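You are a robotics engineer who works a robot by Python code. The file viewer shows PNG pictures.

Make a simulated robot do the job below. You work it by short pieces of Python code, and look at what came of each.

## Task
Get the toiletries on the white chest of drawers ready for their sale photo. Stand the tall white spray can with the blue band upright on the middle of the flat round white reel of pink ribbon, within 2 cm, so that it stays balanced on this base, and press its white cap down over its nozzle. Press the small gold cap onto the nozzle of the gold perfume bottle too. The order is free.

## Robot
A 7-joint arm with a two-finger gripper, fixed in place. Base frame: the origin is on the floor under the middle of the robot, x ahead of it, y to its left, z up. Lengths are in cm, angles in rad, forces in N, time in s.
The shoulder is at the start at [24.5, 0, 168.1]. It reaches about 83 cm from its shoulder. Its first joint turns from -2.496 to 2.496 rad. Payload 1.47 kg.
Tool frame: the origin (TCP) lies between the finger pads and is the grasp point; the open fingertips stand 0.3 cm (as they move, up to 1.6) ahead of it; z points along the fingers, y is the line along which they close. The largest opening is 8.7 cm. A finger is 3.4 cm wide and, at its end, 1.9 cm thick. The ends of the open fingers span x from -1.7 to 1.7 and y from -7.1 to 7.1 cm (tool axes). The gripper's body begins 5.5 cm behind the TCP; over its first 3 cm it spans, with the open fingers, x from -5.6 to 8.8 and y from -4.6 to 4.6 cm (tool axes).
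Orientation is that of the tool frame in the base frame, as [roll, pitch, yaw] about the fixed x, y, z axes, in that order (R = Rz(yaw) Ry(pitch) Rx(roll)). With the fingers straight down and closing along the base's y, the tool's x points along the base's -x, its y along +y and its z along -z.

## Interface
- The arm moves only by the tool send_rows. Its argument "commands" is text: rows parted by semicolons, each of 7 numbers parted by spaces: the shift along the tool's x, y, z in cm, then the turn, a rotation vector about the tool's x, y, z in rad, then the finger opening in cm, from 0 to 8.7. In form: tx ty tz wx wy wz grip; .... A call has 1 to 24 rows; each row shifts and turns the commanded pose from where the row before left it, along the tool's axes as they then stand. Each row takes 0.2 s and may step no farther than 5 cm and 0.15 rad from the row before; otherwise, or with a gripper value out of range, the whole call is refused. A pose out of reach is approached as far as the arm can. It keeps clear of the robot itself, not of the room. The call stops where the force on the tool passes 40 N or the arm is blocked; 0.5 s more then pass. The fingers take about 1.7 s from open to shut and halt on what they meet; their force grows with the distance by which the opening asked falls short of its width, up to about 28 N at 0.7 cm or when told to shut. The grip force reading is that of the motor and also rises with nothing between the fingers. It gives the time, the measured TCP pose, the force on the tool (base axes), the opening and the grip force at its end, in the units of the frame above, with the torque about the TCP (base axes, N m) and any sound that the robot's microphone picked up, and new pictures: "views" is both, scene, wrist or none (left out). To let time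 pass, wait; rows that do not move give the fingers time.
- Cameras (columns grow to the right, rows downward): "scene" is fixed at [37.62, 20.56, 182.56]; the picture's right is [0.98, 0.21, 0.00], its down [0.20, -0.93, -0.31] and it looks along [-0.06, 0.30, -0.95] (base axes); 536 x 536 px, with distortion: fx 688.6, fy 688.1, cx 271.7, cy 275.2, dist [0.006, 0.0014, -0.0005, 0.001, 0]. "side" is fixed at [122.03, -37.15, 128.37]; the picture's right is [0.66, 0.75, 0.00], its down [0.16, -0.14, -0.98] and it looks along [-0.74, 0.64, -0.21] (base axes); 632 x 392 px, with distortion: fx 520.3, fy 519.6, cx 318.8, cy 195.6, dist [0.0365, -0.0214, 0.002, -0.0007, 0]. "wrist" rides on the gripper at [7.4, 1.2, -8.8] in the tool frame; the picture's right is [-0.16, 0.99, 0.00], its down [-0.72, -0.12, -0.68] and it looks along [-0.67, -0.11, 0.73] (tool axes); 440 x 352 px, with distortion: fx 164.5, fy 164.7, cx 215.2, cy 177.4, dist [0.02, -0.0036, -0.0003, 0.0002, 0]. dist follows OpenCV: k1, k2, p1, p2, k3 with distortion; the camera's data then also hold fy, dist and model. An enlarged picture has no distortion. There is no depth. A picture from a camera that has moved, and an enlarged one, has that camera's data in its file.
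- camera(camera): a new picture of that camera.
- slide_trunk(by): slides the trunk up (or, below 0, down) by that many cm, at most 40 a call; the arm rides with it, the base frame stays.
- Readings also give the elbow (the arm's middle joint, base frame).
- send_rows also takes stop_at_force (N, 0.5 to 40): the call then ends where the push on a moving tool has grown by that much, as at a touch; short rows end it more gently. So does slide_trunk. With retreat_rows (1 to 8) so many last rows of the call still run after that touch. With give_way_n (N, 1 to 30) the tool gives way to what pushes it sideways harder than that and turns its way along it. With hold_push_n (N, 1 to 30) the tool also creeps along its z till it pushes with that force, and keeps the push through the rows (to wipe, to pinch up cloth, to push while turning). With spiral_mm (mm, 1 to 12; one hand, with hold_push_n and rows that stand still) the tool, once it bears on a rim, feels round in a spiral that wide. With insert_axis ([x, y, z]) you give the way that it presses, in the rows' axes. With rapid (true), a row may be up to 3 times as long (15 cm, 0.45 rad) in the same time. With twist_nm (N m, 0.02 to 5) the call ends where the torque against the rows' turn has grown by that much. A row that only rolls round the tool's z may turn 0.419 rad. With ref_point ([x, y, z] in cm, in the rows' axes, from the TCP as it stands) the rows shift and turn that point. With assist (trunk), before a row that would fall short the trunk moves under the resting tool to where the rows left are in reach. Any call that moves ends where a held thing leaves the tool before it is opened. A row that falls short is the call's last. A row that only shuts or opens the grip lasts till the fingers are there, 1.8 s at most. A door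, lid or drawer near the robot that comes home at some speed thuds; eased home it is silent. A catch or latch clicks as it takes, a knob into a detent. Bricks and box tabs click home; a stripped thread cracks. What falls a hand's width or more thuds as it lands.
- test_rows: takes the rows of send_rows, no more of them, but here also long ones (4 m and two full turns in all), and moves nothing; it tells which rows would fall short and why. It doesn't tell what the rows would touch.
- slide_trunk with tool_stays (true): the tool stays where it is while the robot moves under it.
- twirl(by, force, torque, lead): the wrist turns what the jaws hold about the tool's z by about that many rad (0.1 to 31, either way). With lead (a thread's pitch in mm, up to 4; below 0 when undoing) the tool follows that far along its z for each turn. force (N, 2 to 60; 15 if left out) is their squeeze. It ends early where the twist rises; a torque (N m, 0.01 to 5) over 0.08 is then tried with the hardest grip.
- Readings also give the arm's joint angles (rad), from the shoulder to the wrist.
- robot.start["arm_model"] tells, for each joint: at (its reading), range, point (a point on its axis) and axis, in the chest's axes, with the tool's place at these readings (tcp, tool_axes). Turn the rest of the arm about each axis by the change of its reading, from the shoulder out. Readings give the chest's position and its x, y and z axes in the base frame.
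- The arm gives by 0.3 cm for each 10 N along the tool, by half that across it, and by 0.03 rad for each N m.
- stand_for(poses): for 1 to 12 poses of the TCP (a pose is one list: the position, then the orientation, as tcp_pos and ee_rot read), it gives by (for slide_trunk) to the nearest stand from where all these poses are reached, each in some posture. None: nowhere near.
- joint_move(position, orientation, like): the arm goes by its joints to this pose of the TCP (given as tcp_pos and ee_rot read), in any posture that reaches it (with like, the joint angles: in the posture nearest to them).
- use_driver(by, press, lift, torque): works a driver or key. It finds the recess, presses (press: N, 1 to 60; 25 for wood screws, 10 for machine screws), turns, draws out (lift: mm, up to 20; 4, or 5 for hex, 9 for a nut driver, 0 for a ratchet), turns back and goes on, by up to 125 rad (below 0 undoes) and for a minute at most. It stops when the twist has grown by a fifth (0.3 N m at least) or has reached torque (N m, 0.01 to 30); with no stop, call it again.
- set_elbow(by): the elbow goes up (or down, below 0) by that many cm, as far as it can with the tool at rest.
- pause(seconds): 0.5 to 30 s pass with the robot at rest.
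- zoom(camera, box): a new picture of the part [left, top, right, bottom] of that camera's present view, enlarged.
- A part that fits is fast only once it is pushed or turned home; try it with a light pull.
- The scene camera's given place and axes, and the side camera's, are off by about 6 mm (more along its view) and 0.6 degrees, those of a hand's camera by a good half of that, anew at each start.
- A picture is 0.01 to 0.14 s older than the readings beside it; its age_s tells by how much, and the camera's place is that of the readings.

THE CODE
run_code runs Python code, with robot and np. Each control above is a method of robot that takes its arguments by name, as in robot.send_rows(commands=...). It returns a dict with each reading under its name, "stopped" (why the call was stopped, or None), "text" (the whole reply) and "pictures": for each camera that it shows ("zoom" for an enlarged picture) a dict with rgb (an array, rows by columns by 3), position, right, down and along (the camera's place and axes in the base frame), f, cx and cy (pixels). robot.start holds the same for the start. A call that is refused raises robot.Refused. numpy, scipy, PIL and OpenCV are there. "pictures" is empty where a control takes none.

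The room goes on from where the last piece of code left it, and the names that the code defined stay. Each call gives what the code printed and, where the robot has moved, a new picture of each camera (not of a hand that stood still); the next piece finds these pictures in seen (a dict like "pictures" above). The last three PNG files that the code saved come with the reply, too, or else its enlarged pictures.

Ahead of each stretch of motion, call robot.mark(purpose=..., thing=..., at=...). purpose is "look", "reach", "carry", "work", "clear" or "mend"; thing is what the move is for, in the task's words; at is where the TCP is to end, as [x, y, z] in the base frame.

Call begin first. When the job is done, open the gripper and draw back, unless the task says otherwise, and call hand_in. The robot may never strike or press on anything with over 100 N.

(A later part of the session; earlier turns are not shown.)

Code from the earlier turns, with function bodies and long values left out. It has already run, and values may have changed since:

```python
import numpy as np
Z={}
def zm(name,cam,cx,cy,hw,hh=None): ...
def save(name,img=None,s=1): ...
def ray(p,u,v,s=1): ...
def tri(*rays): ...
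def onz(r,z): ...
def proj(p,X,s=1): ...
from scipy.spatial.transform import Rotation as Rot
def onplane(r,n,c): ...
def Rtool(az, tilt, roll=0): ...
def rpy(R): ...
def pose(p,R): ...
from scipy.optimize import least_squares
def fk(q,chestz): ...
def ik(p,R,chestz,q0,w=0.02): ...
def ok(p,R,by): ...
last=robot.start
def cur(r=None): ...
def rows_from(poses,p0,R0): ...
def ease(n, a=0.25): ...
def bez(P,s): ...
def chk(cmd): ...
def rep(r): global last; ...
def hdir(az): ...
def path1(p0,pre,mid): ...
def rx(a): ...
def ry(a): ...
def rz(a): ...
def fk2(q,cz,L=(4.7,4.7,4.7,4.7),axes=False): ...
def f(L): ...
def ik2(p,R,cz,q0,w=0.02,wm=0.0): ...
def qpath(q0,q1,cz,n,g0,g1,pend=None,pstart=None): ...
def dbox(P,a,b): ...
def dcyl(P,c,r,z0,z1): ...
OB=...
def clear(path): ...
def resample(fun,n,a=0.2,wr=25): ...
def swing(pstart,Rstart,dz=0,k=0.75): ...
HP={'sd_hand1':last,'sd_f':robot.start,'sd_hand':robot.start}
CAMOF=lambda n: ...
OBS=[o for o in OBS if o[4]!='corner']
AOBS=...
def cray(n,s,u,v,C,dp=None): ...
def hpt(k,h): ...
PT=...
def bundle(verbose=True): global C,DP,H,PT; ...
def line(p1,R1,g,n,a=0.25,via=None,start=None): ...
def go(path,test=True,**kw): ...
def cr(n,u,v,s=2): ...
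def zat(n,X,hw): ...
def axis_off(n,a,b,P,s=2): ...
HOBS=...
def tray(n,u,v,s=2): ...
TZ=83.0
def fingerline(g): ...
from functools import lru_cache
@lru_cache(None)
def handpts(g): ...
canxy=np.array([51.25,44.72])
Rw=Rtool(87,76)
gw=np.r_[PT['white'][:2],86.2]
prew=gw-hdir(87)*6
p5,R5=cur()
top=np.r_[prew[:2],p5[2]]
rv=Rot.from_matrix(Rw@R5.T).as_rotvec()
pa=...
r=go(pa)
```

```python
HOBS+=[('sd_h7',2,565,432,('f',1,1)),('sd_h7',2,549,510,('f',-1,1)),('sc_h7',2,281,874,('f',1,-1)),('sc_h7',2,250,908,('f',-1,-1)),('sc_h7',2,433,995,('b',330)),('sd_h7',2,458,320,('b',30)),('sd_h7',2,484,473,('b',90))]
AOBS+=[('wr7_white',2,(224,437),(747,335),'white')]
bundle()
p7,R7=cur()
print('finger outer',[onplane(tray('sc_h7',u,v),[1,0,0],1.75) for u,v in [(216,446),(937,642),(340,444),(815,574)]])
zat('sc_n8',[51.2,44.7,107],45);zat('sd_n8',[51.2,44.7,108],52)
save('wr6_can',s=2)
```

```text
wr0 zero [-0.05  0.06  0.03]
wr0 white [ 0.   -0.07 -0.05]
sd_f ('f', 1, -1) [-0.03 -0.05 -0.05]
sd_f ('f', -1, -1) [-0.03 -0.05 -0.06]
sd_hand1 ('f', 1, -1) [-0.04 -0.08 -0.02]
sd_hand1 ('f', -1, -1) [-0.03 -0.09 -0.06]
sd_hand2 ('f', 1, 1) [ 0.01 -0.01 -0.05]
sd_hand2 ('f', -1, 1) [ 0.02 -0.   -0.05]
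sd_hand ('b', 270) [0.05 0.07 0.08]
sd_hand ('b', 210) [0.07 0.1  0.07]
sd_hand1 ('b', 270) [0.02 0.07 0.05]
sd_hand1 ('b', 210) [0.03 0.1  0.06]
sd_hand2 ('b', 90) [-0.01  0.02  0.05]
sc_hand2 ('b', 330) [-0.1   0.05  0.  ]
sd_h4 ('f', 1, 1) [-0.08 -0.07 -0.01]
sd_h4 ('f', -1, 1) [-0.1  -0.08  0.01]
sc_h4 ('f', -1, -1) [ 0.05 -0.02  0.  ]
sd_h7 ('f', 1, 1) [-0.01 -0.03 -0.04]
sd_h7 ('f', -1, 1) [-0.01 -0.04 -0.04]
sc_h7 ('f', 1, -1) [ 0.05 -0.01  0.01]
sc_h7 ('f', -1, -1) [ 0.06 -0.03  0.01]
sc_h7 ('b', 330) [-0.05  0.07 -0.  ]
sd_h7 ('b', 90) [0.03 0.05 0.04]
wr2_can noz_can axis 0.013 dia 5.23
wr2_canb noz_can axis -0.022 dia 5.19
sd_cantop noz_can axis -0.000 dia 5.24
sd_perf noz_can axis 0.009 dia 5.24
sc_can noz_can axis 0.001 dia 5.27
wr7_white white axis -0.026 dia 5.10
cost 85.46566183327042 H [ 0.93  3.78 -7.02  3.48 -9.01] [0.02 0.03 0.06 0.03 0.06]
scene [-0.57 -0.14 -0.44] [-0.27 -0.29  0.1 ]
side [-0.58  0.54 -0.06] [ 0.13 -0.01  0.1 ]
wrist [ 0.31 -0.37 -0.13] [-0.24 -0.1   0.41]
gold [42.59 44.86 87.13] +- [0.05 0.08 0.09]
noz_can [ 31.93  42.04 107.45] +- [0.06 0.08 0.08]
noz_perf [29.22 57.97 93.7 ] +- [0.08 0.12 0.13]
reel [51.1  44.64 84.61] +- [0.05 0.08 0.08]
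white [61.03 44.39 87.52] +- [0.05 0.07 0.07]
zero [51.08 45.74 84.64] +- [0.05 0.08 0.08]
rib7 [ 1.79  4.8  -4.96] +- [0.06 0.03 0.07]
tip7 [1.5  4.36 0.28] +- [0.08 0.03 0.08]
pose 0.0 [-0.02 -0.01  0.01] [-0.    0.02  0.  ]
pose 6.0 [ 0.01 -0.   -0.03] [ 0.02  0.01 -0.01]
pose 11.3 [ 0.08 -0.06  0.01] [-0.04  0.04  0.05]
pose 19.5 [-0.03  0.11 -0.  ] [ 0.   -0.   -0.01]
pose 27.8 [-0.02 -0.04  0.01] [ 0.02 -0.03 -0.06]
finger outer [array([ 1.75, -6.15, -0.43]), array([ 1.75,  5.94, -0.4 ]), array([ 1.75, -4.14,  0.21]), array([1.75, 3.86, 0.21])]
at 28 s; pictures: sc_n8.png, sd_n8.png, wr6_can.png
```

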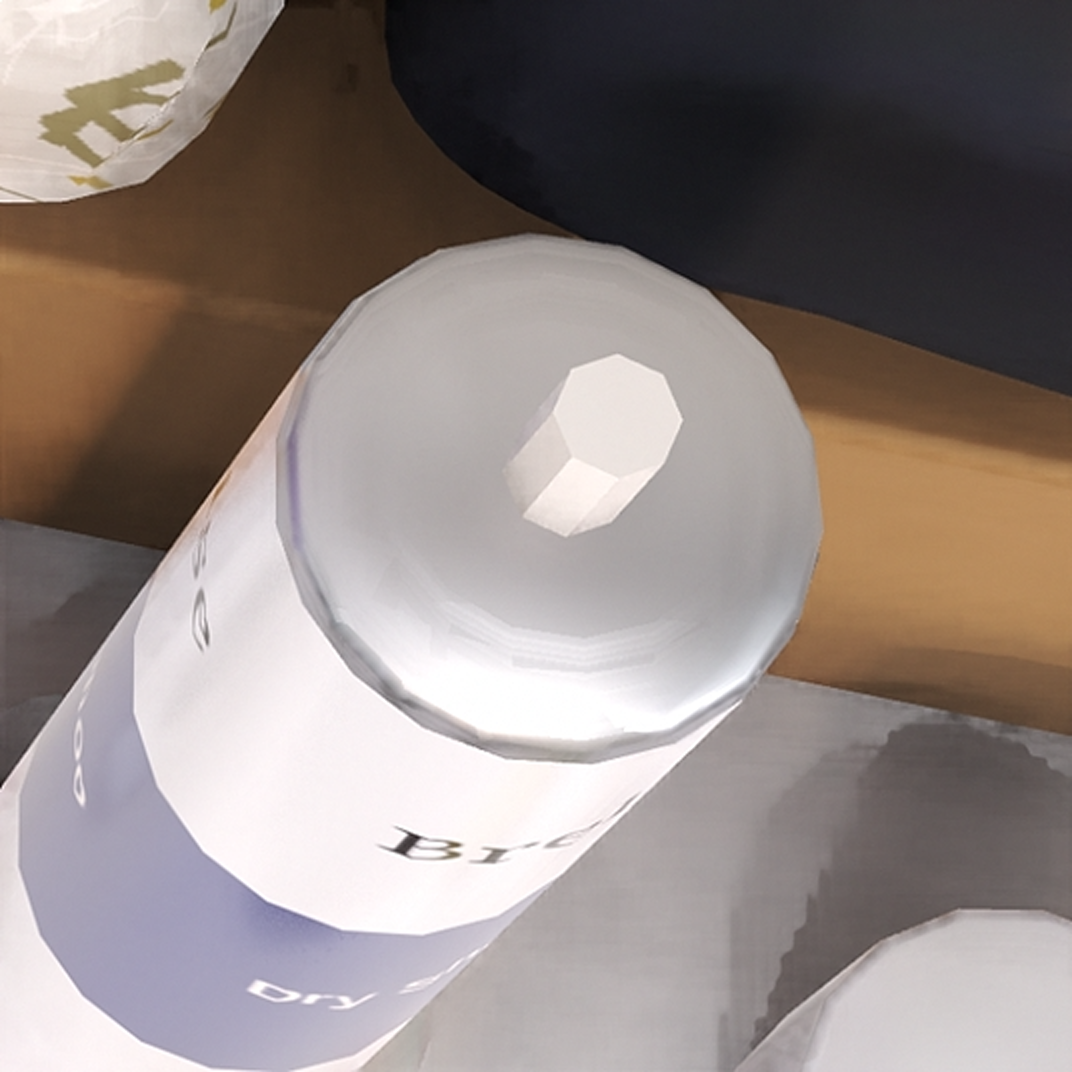

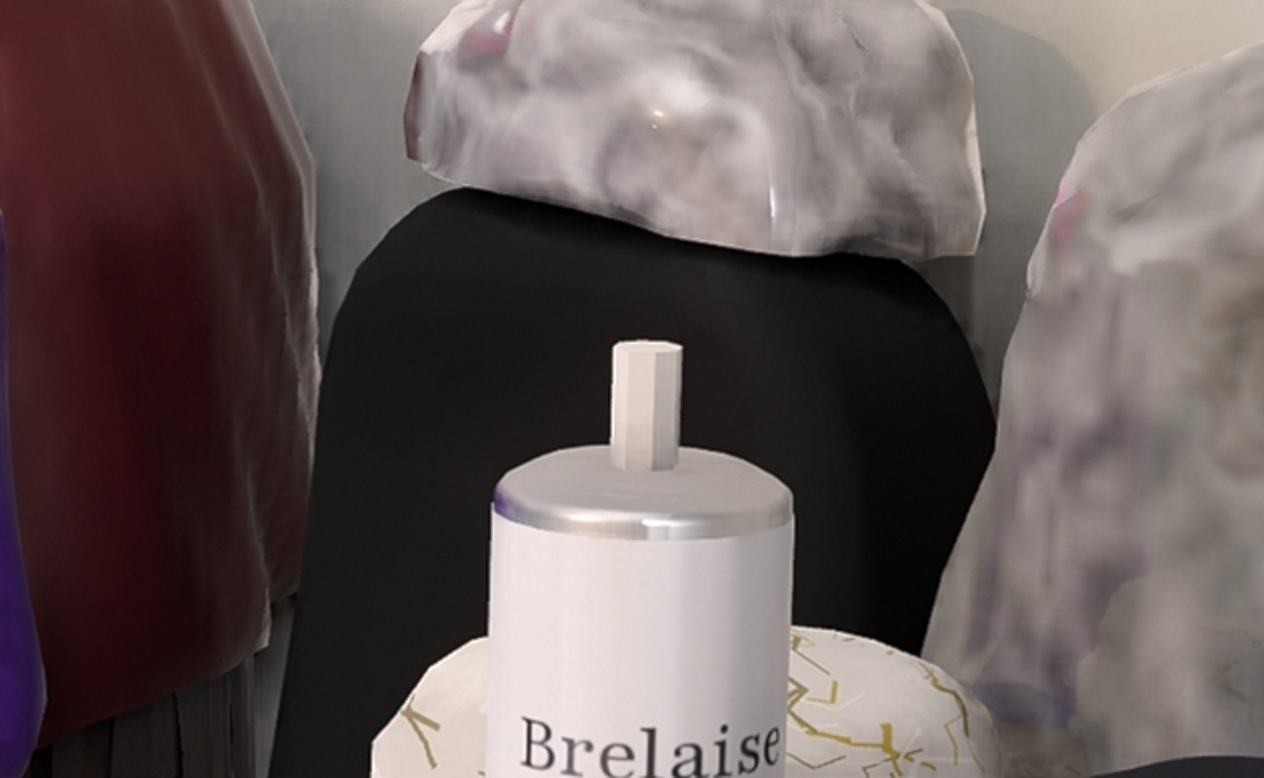

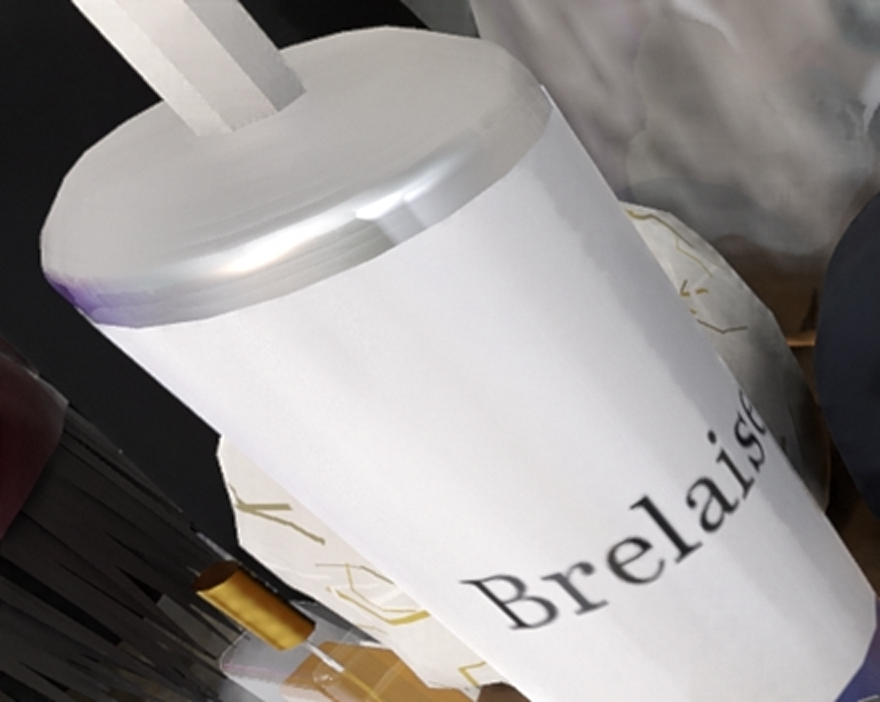

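```python
OBS+=[('sc_n8',2,617,416,'noz2'),('sd_n8',2,648,345,'noz2'),('wr6_can',2,215,577,'noz_perf')];PT['noz2']=np.array([51.2,44.6,109.1])
AOBS+=[('wr6_can',2,(95,325),(560,115),'noz2')]
bundle(False)
gw=np.r_[PT['white'][:2]+[0.03,0.05],86.25]
pa=line(gw,Rw,6.1,8);clear(pa)
pa+=[(gw,Rw,6.1),(gw,Rw,4.4),(gw,Rw,4.4)]
go(pa,stop_at_force=6)
zat('sc_h9',gw+[0,-1,0],50);zat('sd_h9',gw+[0,-2,0],60);zat('wr9',gw+[0,0,1],90)
```

```text
cost 87.17783052959665 H [ 0.93  3.78 -7.02  3.48 -9.  ] [0.02 0.03 0.05 0.03 0.05]
scene [-0.55 -0.1  -0.35] [-0.3  -0.28  0.1 ]
side [-0.54  0.53 -0.12] [0.16 0.02 0.1 ]
wrist [ 0.3  -0.38 -0.15] [-0.24 -0.1   0.38]
gold [42.59 44.87 87.15] +- [0.05 0.08 0.09]
noz2 [ 51.11  44.71 109.09] +- [0.05 0.07 0.06]
noz_can [ 31.92  42.06 107.47] +- [0.06 0.08 0.07]
noz_perf [29.21 57.98 93.74] +- [0.07 0.11 0.12]
reel [51.1  44.65 84.62] +- [0.05 0.08 0.08]
white [61.04 44.4  87.52] +- [0.05 0.07 0.07]
zero [51.08 45.75 84.65] +- [0.05 0.08 0.08]
rib7 [ 1.79  4.8  -4.96] +- [0.06 0.03 0.07]
tip7 [1.48 4.36 0.29] +- [0.08 0.03 0.08]
pose 0.0 [-0.02 -0.01  0.02] [-0.    0.02 -0.  ]
pose 6.0 [ 0.01  0.   -0.04] [ 0.01  0.01 -0.01]
pose 11.3 [ 0.08 -0.05  0.02] [-0.03  0.06  0.04]
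pose 19.5 [-0.03  0.12 -0.  ] [-0.    0.   -0.01]
pose 25.4 [-0.02 -0.02 -0.01] [-0.01 -0.01  0.01]
pose 27.8 [-0.01 -0.04  0.01] [ 0.02 -0.03 -0.06]
{'chest': (0.8, 7), 'box': (3.9, 7), 'pouch': (6.3, 7), 'white': (0.4, 7), 'reel': (0.5, 5), 'can': (1.4, 4)}
rows 11 max step 0.92 turn 0.001
clock: 32.0
tcp_pos: [61.0, 44.42, 86.33]
ee_rot: [3.136, -1.324, 1.528]
ft_force: [0.1, -0.4, 0.6]
mean force: [0.04, -0.19, 0.06]
ft_torque: [0.02, -0.02, -0.02]
width: 4.85
grip_force: 16.8
joint angles: [-0.387, 0.276, -0.131, 0.297, 0.887, -0.405, 2.178]
elbow: [47.97, 14.6, 85.55]
joints allow a turn about the tool's z of: [0.873, -5.236]
trunk travel left (down, up): [-42.5, 81.5]
chest position: [-0.09, 0.02, 105.11]
chest axes: [[1.0, 0.0, 0.0], [0.0, 1.0, 0.0], [0.0, 0.0, 1.0]]
err [-0.07 -0.03  0.08] [-0.14 -0.07  0.24]
at 32 s; pictures: scene, wrist, side, sc_h9.png, sd_h9.png, wr9.png
```

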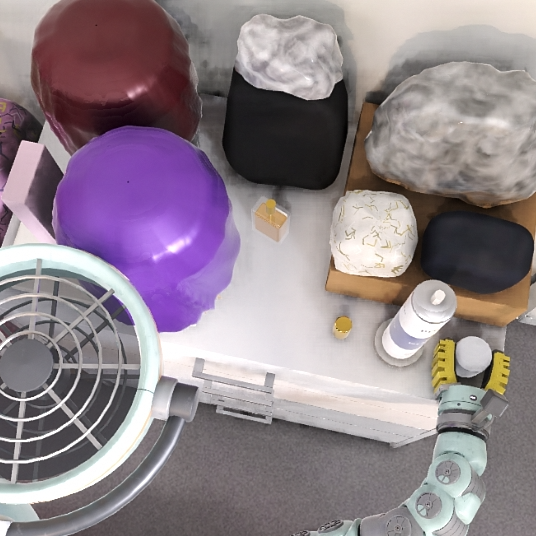

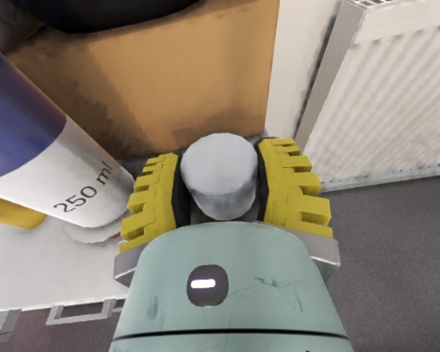

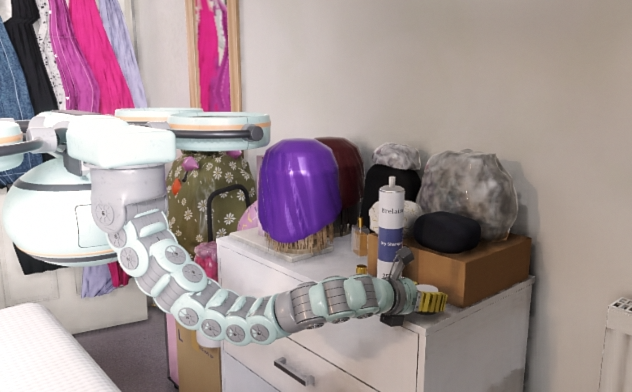

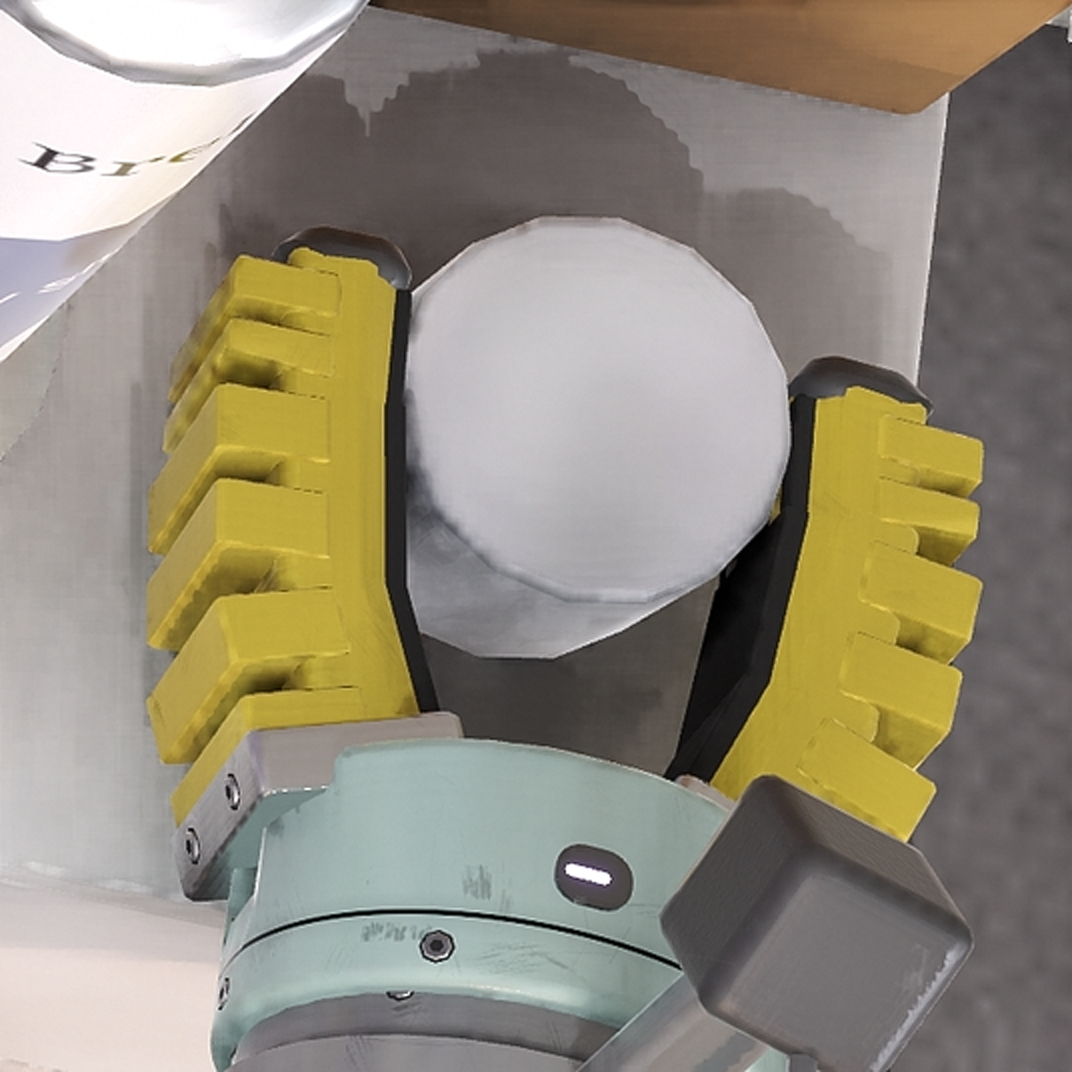

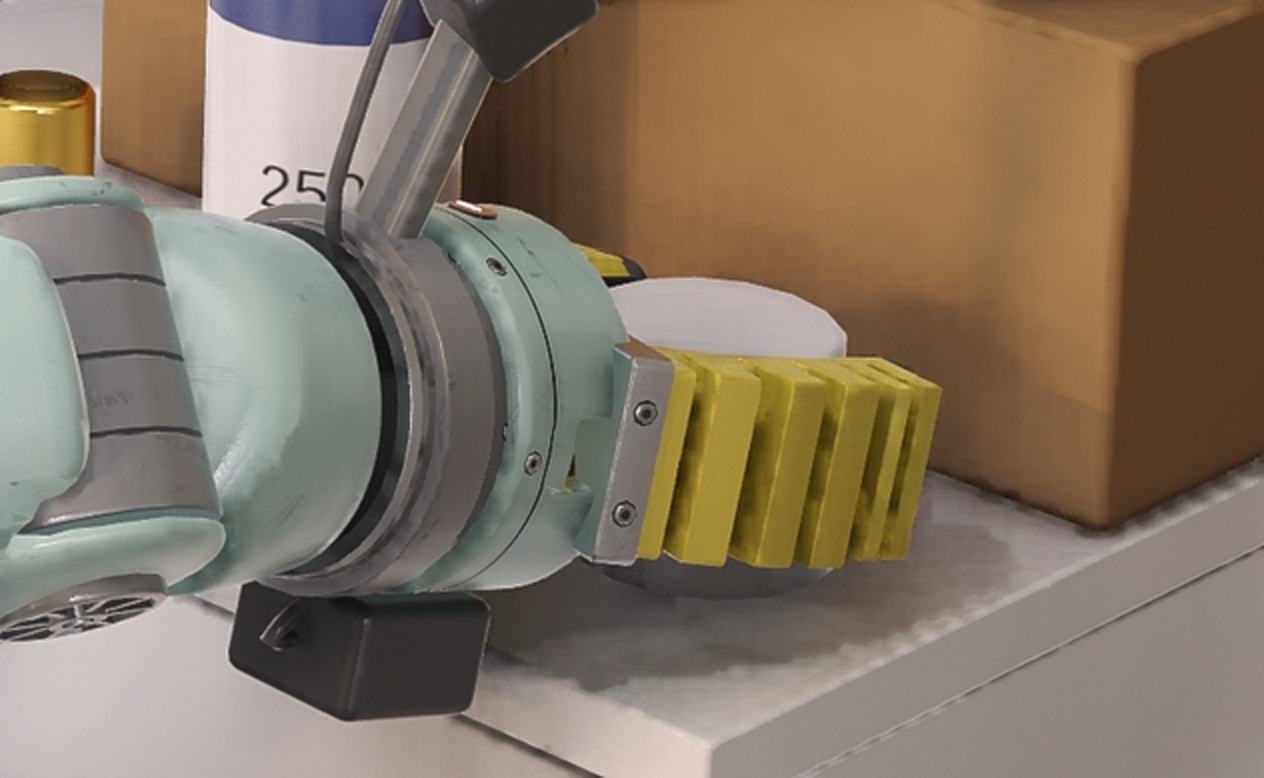

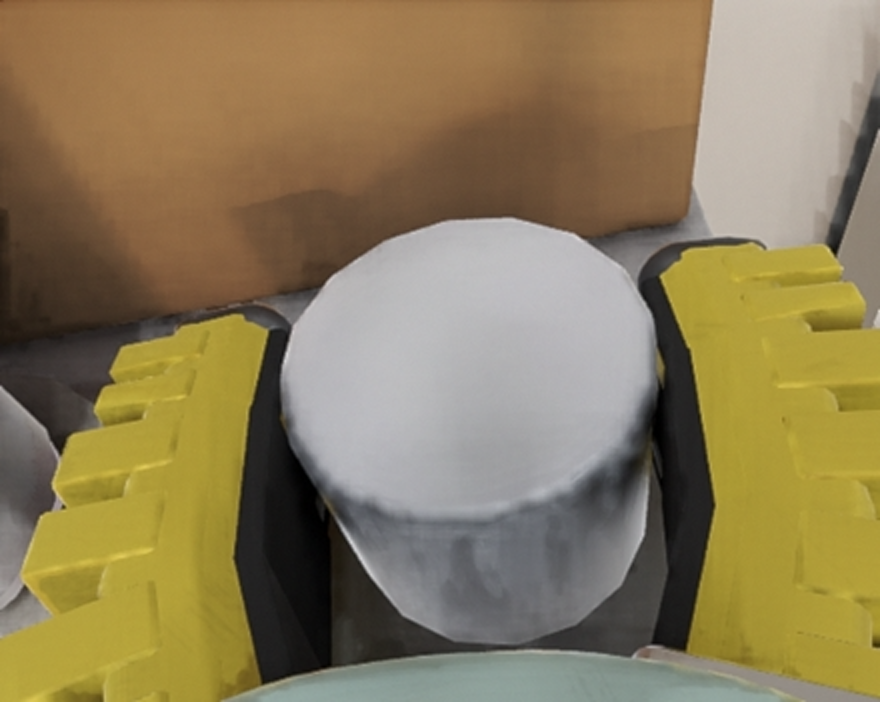

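```python
p9,R9=cur()
hov=np.r_[PT['noz2'][:2]+[0,0.1],113.2]
robot.mark(purpose='carry',thing='white cap of the spray can',at=hov.tolist())
rep(robot.slide_trunk(by=18))
p10,R10=cur()
pa=line(hov,R9,4.0,13,via=[p10+[0,0,8],p10+[-1,0,11],hov+[2,0,1.5]]);clear(pa)
print('cap clearance',min(min(dcyl(np.array([p+[-2.65,0,-3.33],p+[0,0,-3.33],p+[-1.3,0,-3.33]]),PT['noz2'],2.63,84,106.9).min(),dcyl(np.array([p+[-2.65,0,-3.33],p+[0,0,-3.33],p+[-1.3,0,-3.33]]),PT['noz2'],0.6,84,109.1).min()) for p,R,g in pa))
if last['stopped'] is None: go(pa)
zat('sc_h11',hov+[0,0,-1],45);zat('sd_h11',hov+[0,0,-3],52);zat('wr11',hov+[0,0,1],90)
```

```text
clock: 34.9
tcp_pos: [60.91, 44.37, 104.16]
ee_rot: [3.134, -1.325, 1.531]
ft_force: [0.7, -0.4, 0.0]
ft_torque: [0.01, 0.01, 0.02]
width: 4.85
grip_force: 16.3
joint angles: [-0.602, 0.279, 0.052, 0.298, 1.119, -0.391, 2.218]
elbow: [48.39, 14.22, 103.05]
trunk travel left (down, up): [-60.5, 63.5]
chest position: [0.01, 0.03, 122.99]
chest axes: [[1.0, 0.0, 0.0], [0.0, 1.0, 0.0], [0.0, 0.0, 1.0]]
{'pouch': (3.7, 0), 'can': (1.6, 5)}
cap clearance 0.7700000000000102
rows 13 max step 1.63 turn 0.000
clock: 37.9
tcp_pos: [51.17, 44.87, 113.25]
ee_rot: [-3.137, -1.322, 1.517]
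ft_force: [0.2, -0.7, 0.7]
ft_torque: [0.0, 0.0, -0.01]
width: 4.85
grip_force: 27.2
joint angles: [-0.75, 0.248, 0.093, 0.475, 0.918, -0.469, 2.84]
elbow: [45.17, 15.63, 105.71]
joints allow a turn about the tool's z of: [0.698, -5.934]
trunk travel left (down, up): [-60.5, 63.5]
chest position: [0.01, 0.03, 122.97]
chest axes: [[1.0, 0.0, 0.0], [0.0, 1.0, 0.0], [0.0, 0.0, 1.0]]
err [0.06 0.06 0.05] [-0.11  0.15 -0.06]
at 38 s; pictures: scene, wrist, side, sc_h11.png, sd_h11.png, wr11.png
```

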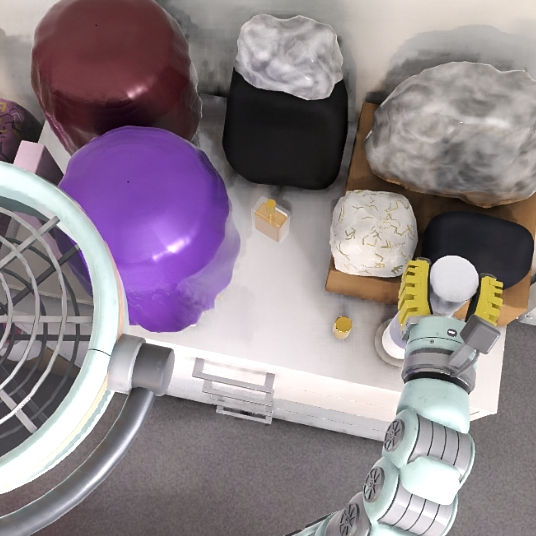

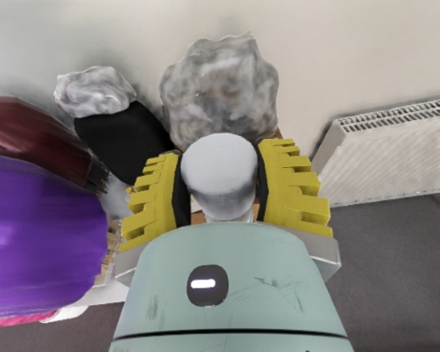

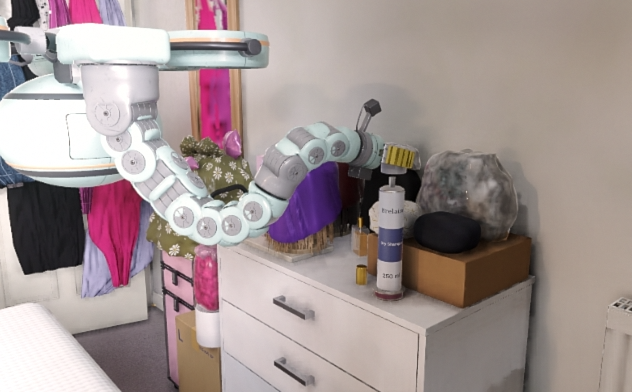

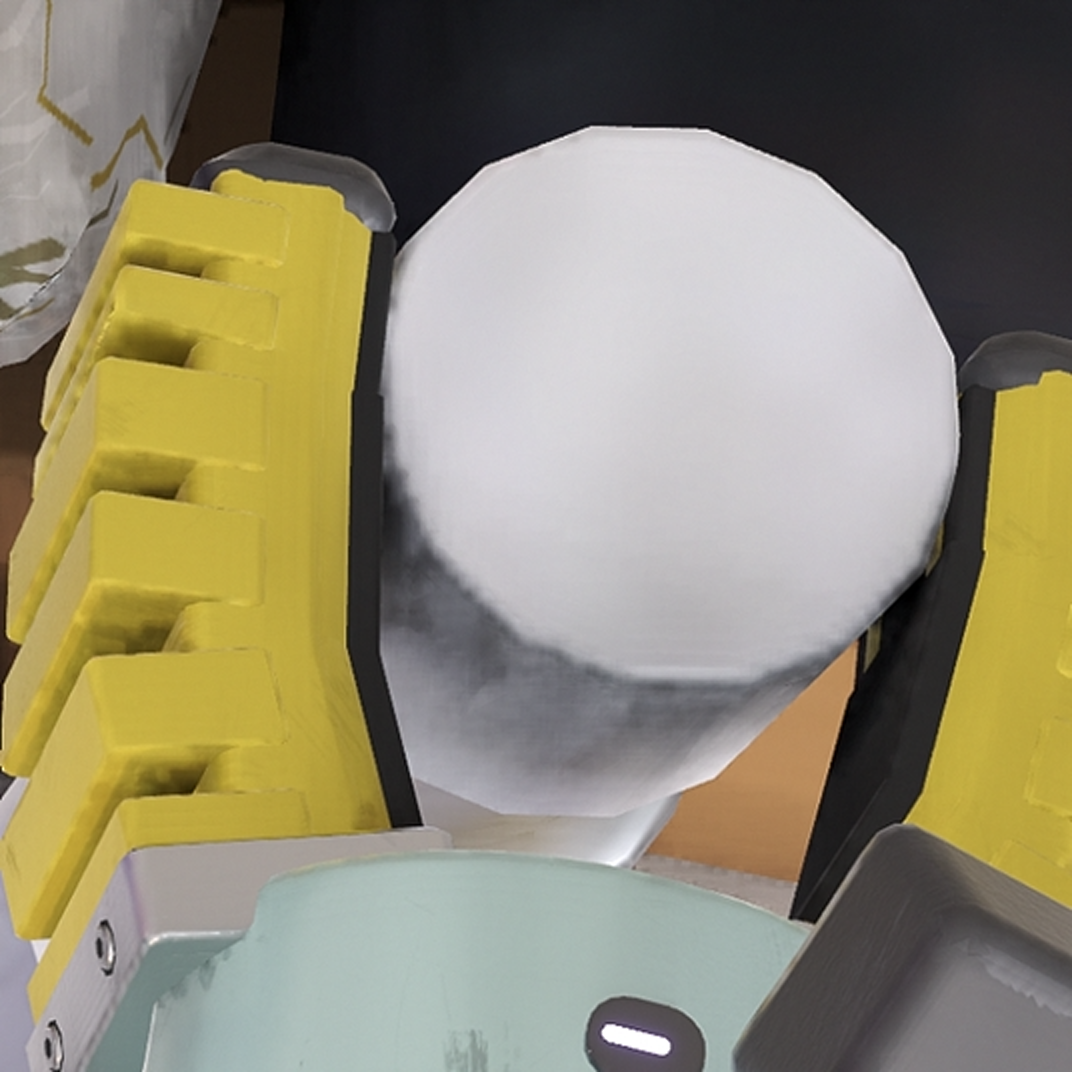

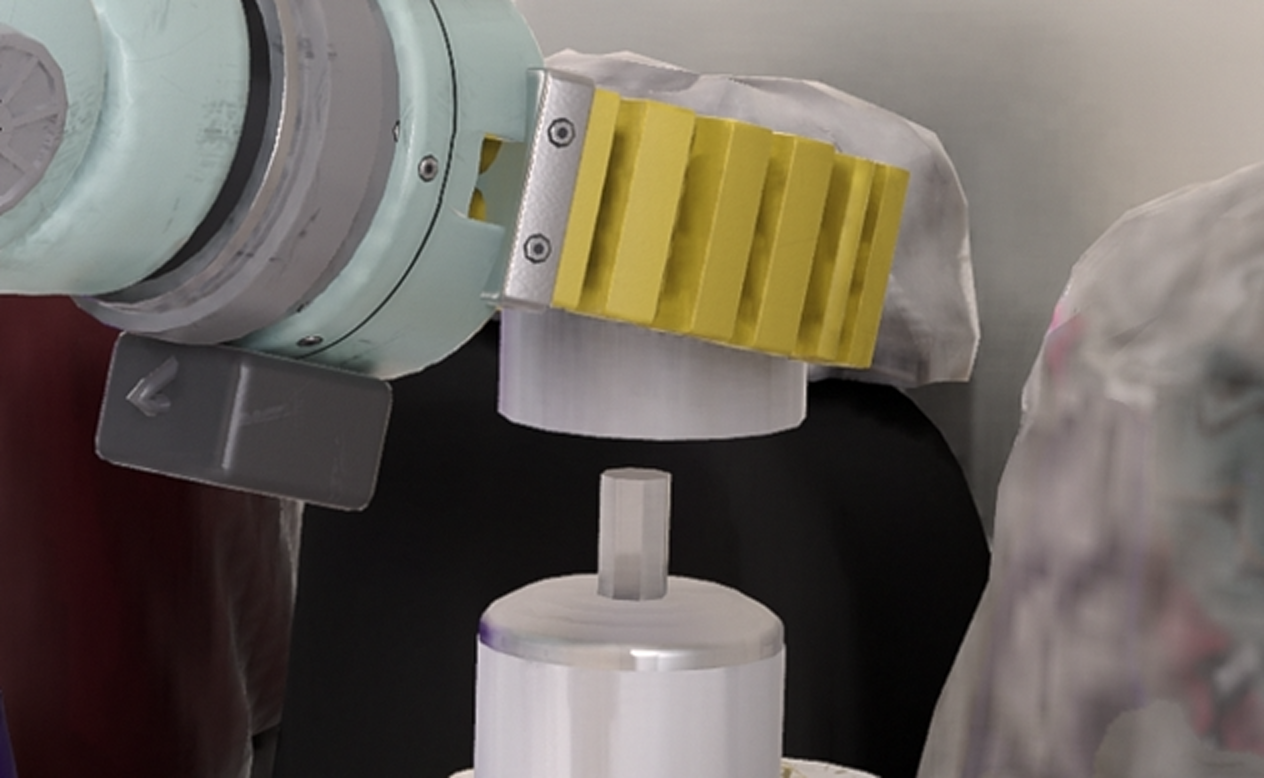

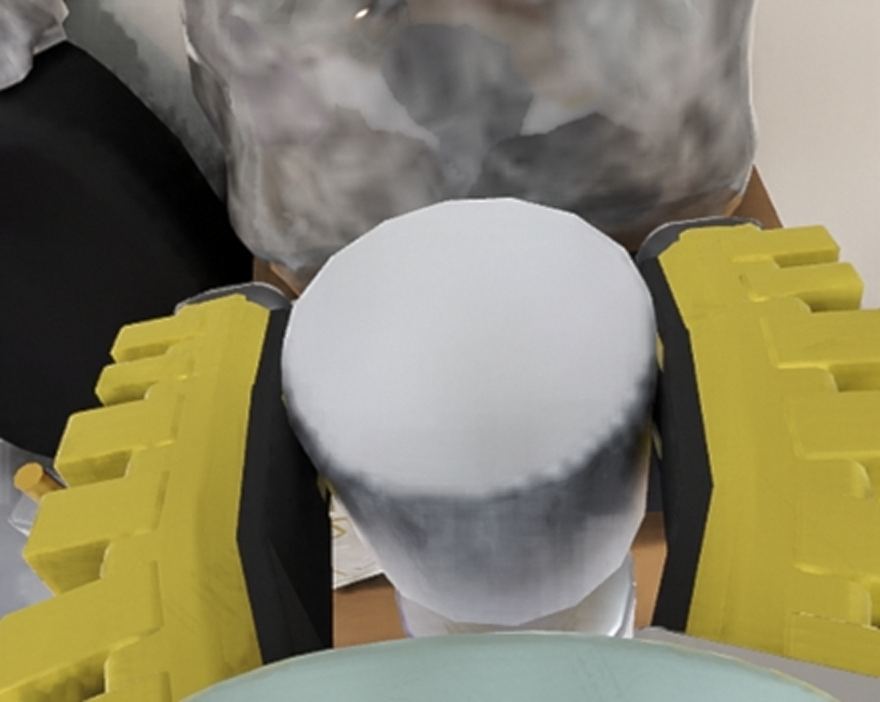

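```python
def fitcyl(obs,c0,r0,h0,sr=0.05,sh=0.05,st=0.05):
    def un(x):
        a=np.array([x[3],x[4],1.]);return x[:3],a/np.linalg.norm(a),x[5],x[6]
    def f(x):
        c,a,r,h=un(x);res=[]
        for n,kind,pts in obs:
            for u,v in pts:
                o,d=cr(n,u,v)
                if kind=='side':
                    m=np.cross(a,d);res.append(abs((o-c)@m)/np.linalg.norm(m)-r*0.993)
                else:
                    cc=c+a*(h if kind=='top' else 0);q=onplane((o,d),a,a@cc)-cc
                    t=np.cross(a,q/np.linalg.norm(q));m=np.cross(t,d);m/=np.linalg.norm(m)
                    res.append((np.linalg.norm(q)-r)*abs(m@q)/np.linalg.norm(q))
        return np.r_[np.array(res)/0.02,(r-r0)/sr,(h-h0)/sh,x[3:5]/st]
    s=least_squares(f,np.r_[c0,0,0,r0,h0]);sd=np.sqrt(np.diag(np.linalg.inv(s.jac.T@s.jac)))
    print('bottom',s.x[:3],'+-',sd[:3],'tilt deg',np.degrees(s.x[3:5]),'+-',np.degrees(sd[3:5]),'r,h',s.x[5:],'rms',np.sqrt(np.mean(s.fun**2)).round(2));return un(s.x)
print('on the table:')
c,a,r,h=fitcyl([('sc_white','top',[(520,290),(606,291),(686,323),(752,382),(791,463),(798,545),(773,626),(713,689)]),('sc_white','bot',[(540,778),(454,778),(376,747),(311,689),(272,610),(268,527),(290,456)]),
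('sd_caps','bot',[(822,625),(1062,690),(1003,692),(1108,678),(1134,655)]),('sd_caps','side',[(828,420),(822,610),(1146,420),(1136,640)]),('sd_caps','top',[(831,381),(1147,388)])],np.r_[PT['white'][:2],83],2.67,4.45,0.2,0.3)
print('held:')
cb,ca,_,_=fitcyl([('sc_h11','top',[(488,164),(591,126),(708,129),(816,173),(903,252),(955,356),(958,455),(405,244)]),('sc_h11','bot',[(716,778),(613,816),(502,812)]),
('sd_h11','bot',[(499,412),(806,418),(660,440),(560,433),(760,436)]),('sd_h11','side',[(501,320),(499,400),(807,370),(806,410)])],hov-[0,0,3.3],r,h,0.02,0.03)
print('offset to nozzle',cb-PT['noz2'], 'side-view check',axis_off('sd_h11',(499,408),(806,414),PT['noz2']),axis_off('sd_h11',(601,475),(671,476),PT['noz2']))
```

```text
on the table:
bottom [61.06 44.37 83.06] +- [0.01 0.01 0.01] tilt deg [-0.25 -0.01] +- [0.24 0.25] r,h [2.6 4.3] rms 0.7
held:
bottom [ 51.22  44.92 110.1 ] +- [0.01 0.01 0.02] tilt deg [0.25 0.05] +- [0.26 0.36] r,h [2.6  4.31] rms 0.67
offset to nozzle [0.11 0.21 1.01] side-view check (0.22557535230567072, array([0.76, 0.65])) (-0.009415596140909524, array([0.76, 0.65]))
at 38 s; pictures: none, as the robot has not moved
```

```python
def rel(steps,g,**kw):
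    p,R=cur();pa=[]
    for s in steps: p=p+np.array(s,float);pa.append((p,R,g))
    return go(pa,**kw)
p11,R11=cur();capoff=cb-p11
robot.mark(purpose='work',thing='white cap of the spray can',at=[51.06,44.66,109.8])
rel([[-0.07,-0.13,-0.2],[-0.04,-0.08,-0.25]]+[[0,0,-0.25]]*15,4.0,stop_at_force=3)
zat('sc_h12',cur()[0]+[0,0,-1],45);zat('sd_h12',hov+[0,0,-3],52)
```

```text
rows 17 max step 0.27 turn 0.000
clock: 41.2
tcp_pos: [51.11, 44.62, 110.43]
ee_rot: [-3.137, -1.322, 1.517]
ft_force: [0.0, 0.6, 0.9]
ft_torque: [0.05, 0.04, 0.02]
width: 4.85
grip_force: 27.6
joint angles: [-0.747, 0.218, 0.087, 0.473, 0.92, -0.449, 2.773]
elbow: [44.33, 14.64, 103.68]
joints allow a turn about the tool's z of: [0.873, -5.76]
trunk travel left (down, up): [-60.5, 63.5]
chest position: [0.01, 0.04, 122.97]
chest axes: [[1.0, 0.0, 0.0001], [0.0, 1.0, 0.0001], [-0.0001, -0.0001, 1.0]]
stopped in row 14: the force on the tool changed by as much as was asked; the commanded pose now lies on the row's line, as far along as the tool got
err [ 0.05 -0.04  1.38] [0. 0. 0.]
at 41 s; pictures: scene, wrist, side, sc_h12.png, sd_h12.png
```

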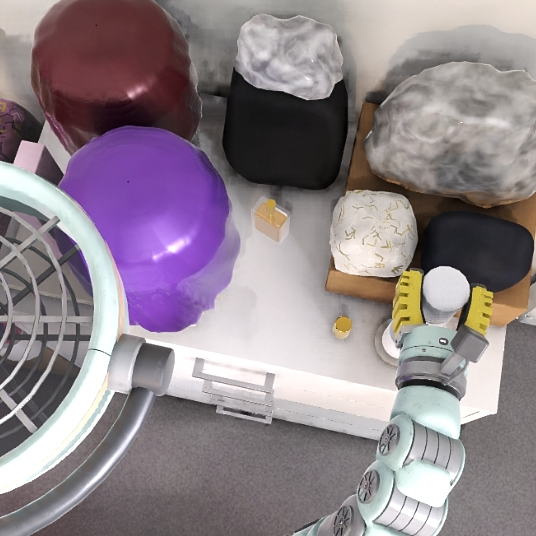

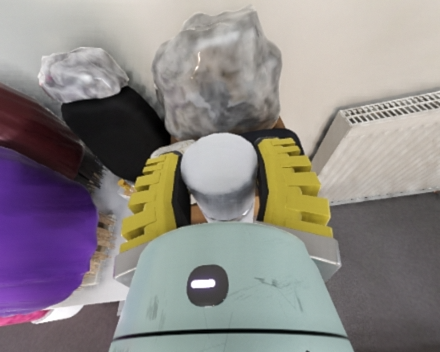

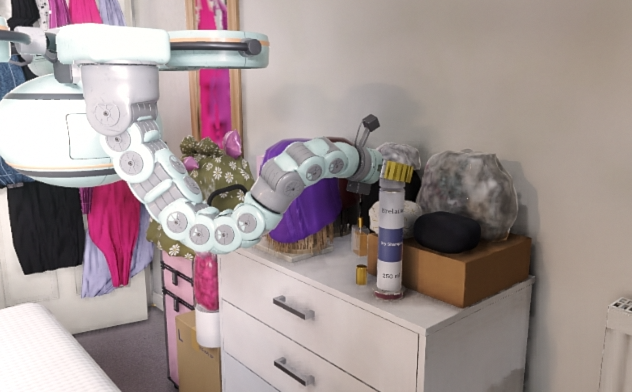

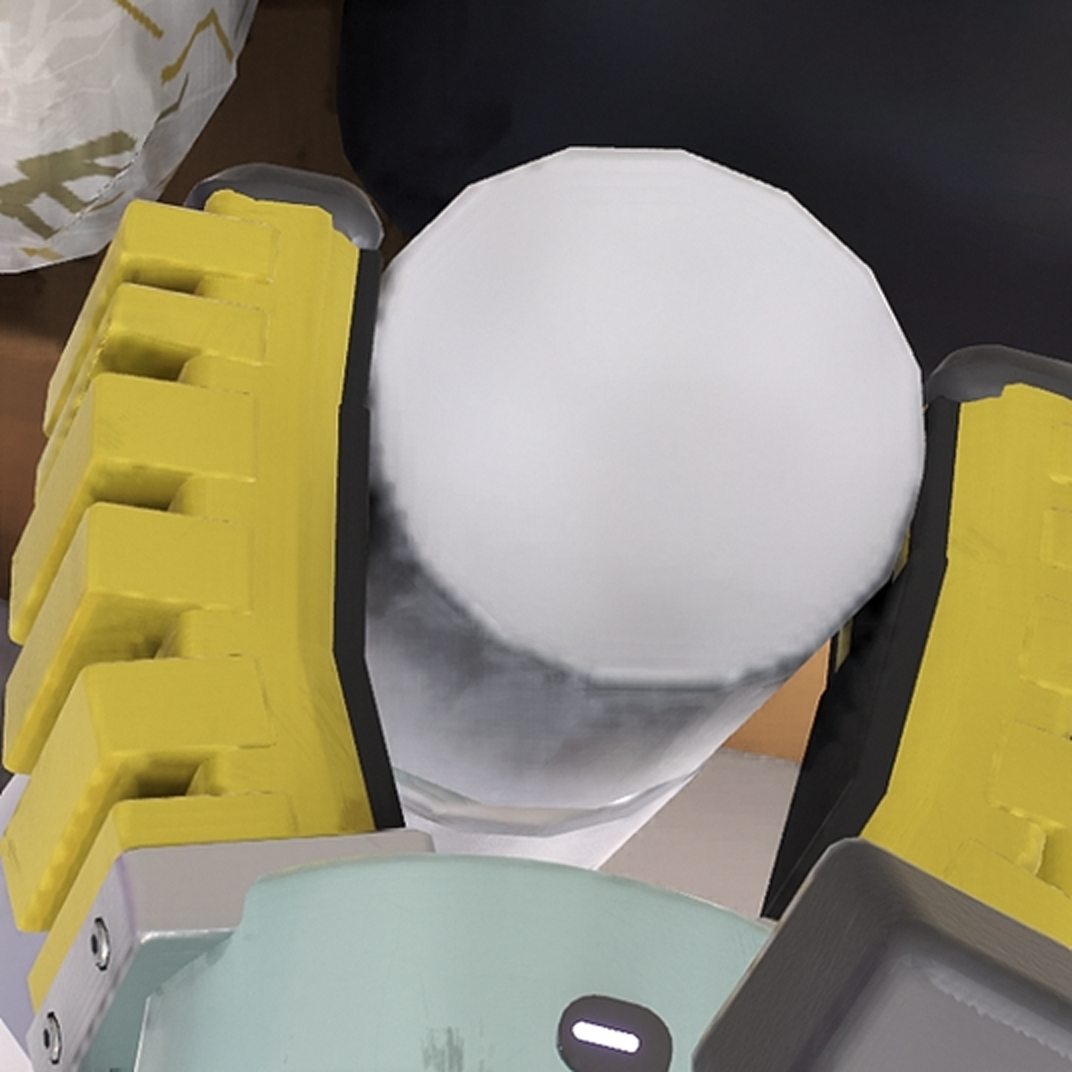

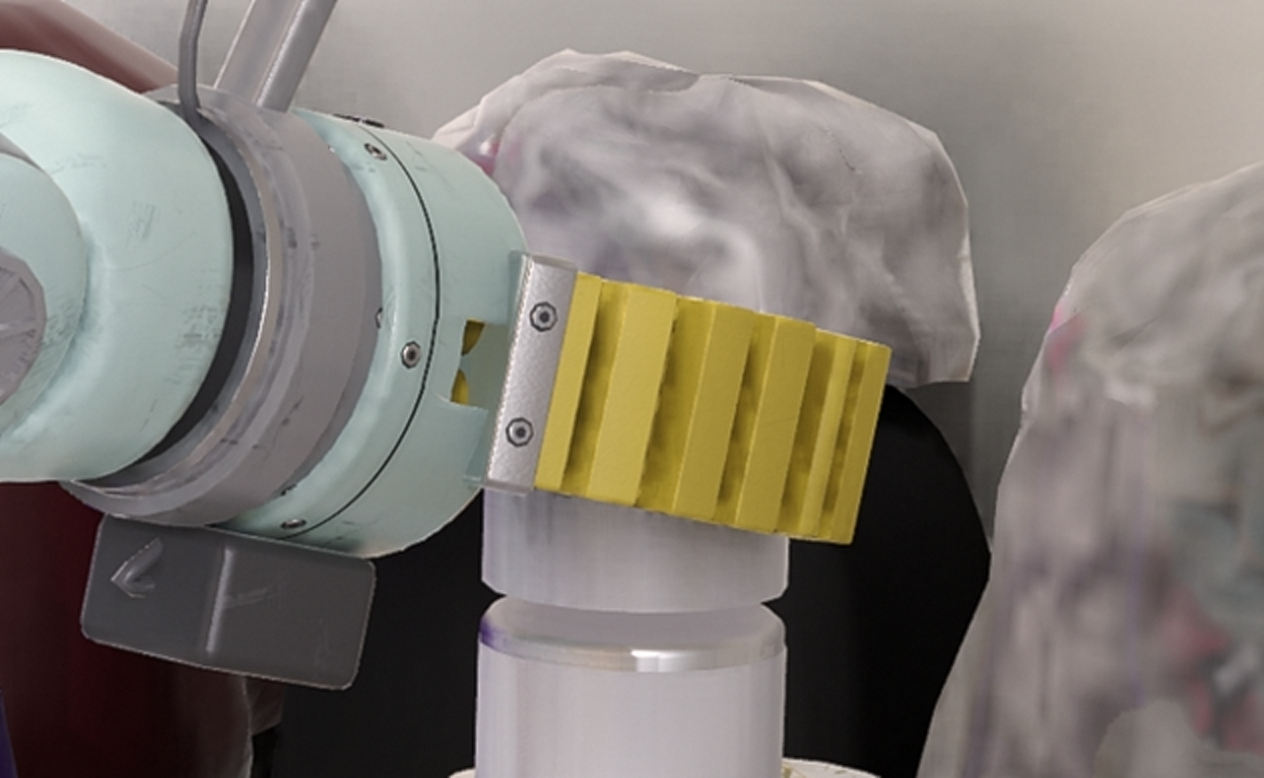

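```python
rel([[0,0,-0.1]]*11,4.0,stop_at_force=22)
zat('sd_h13',hov+[0,0,-3],52)
```

```text
rows 11 max step 0.10 turn 0.000
clock: 43.6
tcp_pos: [51.06, 44.68, 110.23]
ee_rot: [-3.141, -1.339, 1.526]
ft_force: [-0.6, 0.2, 15.9]
ft_torque: [-0.03, 0.12, -0.02]
width: 4.88
grip_force: 28.0
joint angles: [-0.744, 0.211, 0.086, 0.475, 0.927, -0.442, 2.758]
elbow: [44.05, 14.53, 103.1]
joints allow a turn about the tool's z of: [0.873, -5.76]
trunk travel left (down, up): [-60.5, 63.5]
chest position: [0.17, 0.0, 123.0]
chest axes: [[1.0, 0.0, 0.0016], [0.0, 1.0, 0.0015], [-0.0016, -0.0015, 1.0]]
heard: snap
err [-0.05  0.06  0.9 ] [ 0.97 -0.1   0.29]
at 44 s; pictures: scene, wrist, side, sd_h13.png
```

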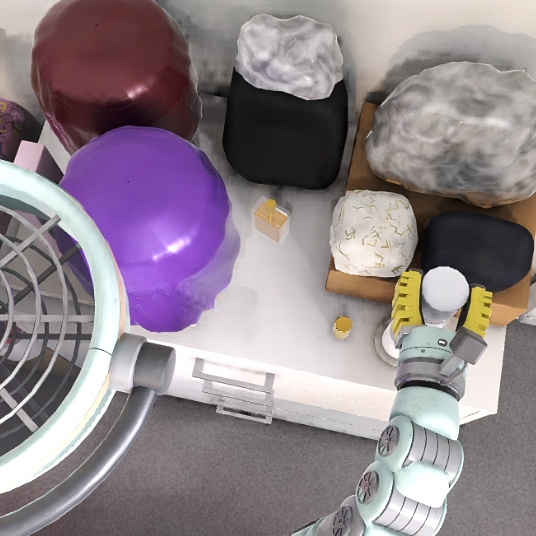

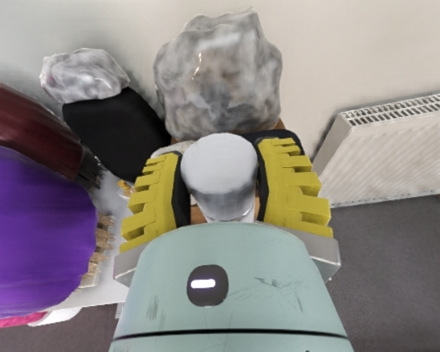

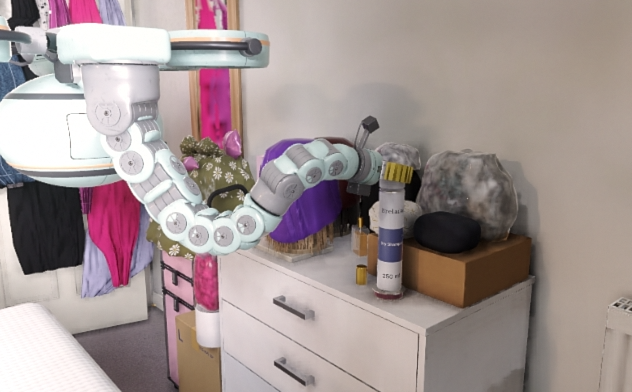

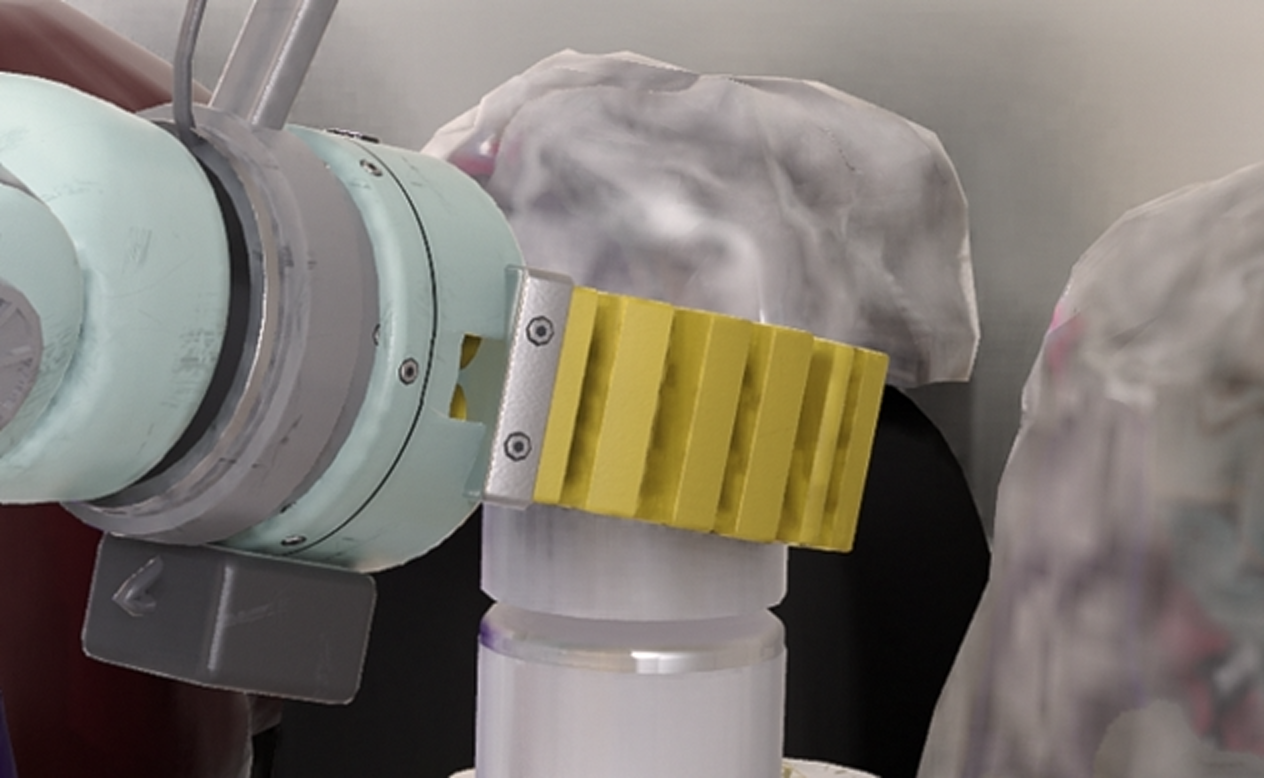

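```python
robot.mark(purpose='work',thing='white cap of the spray can',at=[51.1,44.65,110.6])
rel([[0,0,0.35]]*4+[[0,0,0]]*3,4.0)
zat('sd_h14',hov+[0,0,-3],52);zat('sd_h14b',[51,44.8,87],52)
```

```text
rows 7 max step 0.35 turn 0.000
clock: 45.1
tcp_pos: [51.08, 44.57, 110.53]
ee_rot: [-3.135, -1.324, 1.518]
ft_force: [0.1, -0.8, -2.1]
mean force: [0.45, 0.13, -2.22]
ft_torque: [-0.01, 0.03, 0.0]
width: 4.86
grip_force: 27.1
joint angles: [-0.744, 0.22, 0.08, 0.476, 0.908, -0.454, 2.779]
elbow: [44.01, 14.94, 103.57]
joints allow a turn about the tool's z of: [0.873, -5.76]
trunk travel left (down, up): [-60.5, 63.5]
chest position: [-0.06, 0.01, 123.03]
chest axes: [[1.0, 0.0, -0.0003], [0.0, 1.0, -0.0003], [0.0003, 0.0003, 1.0]]
err [ 0.02 -0.11 -1.1 ] [-0.85  0.12 -0.12]
at 45 s; pictures: scene, wrist, side, sd_h14.png, sd_h14b.png
```

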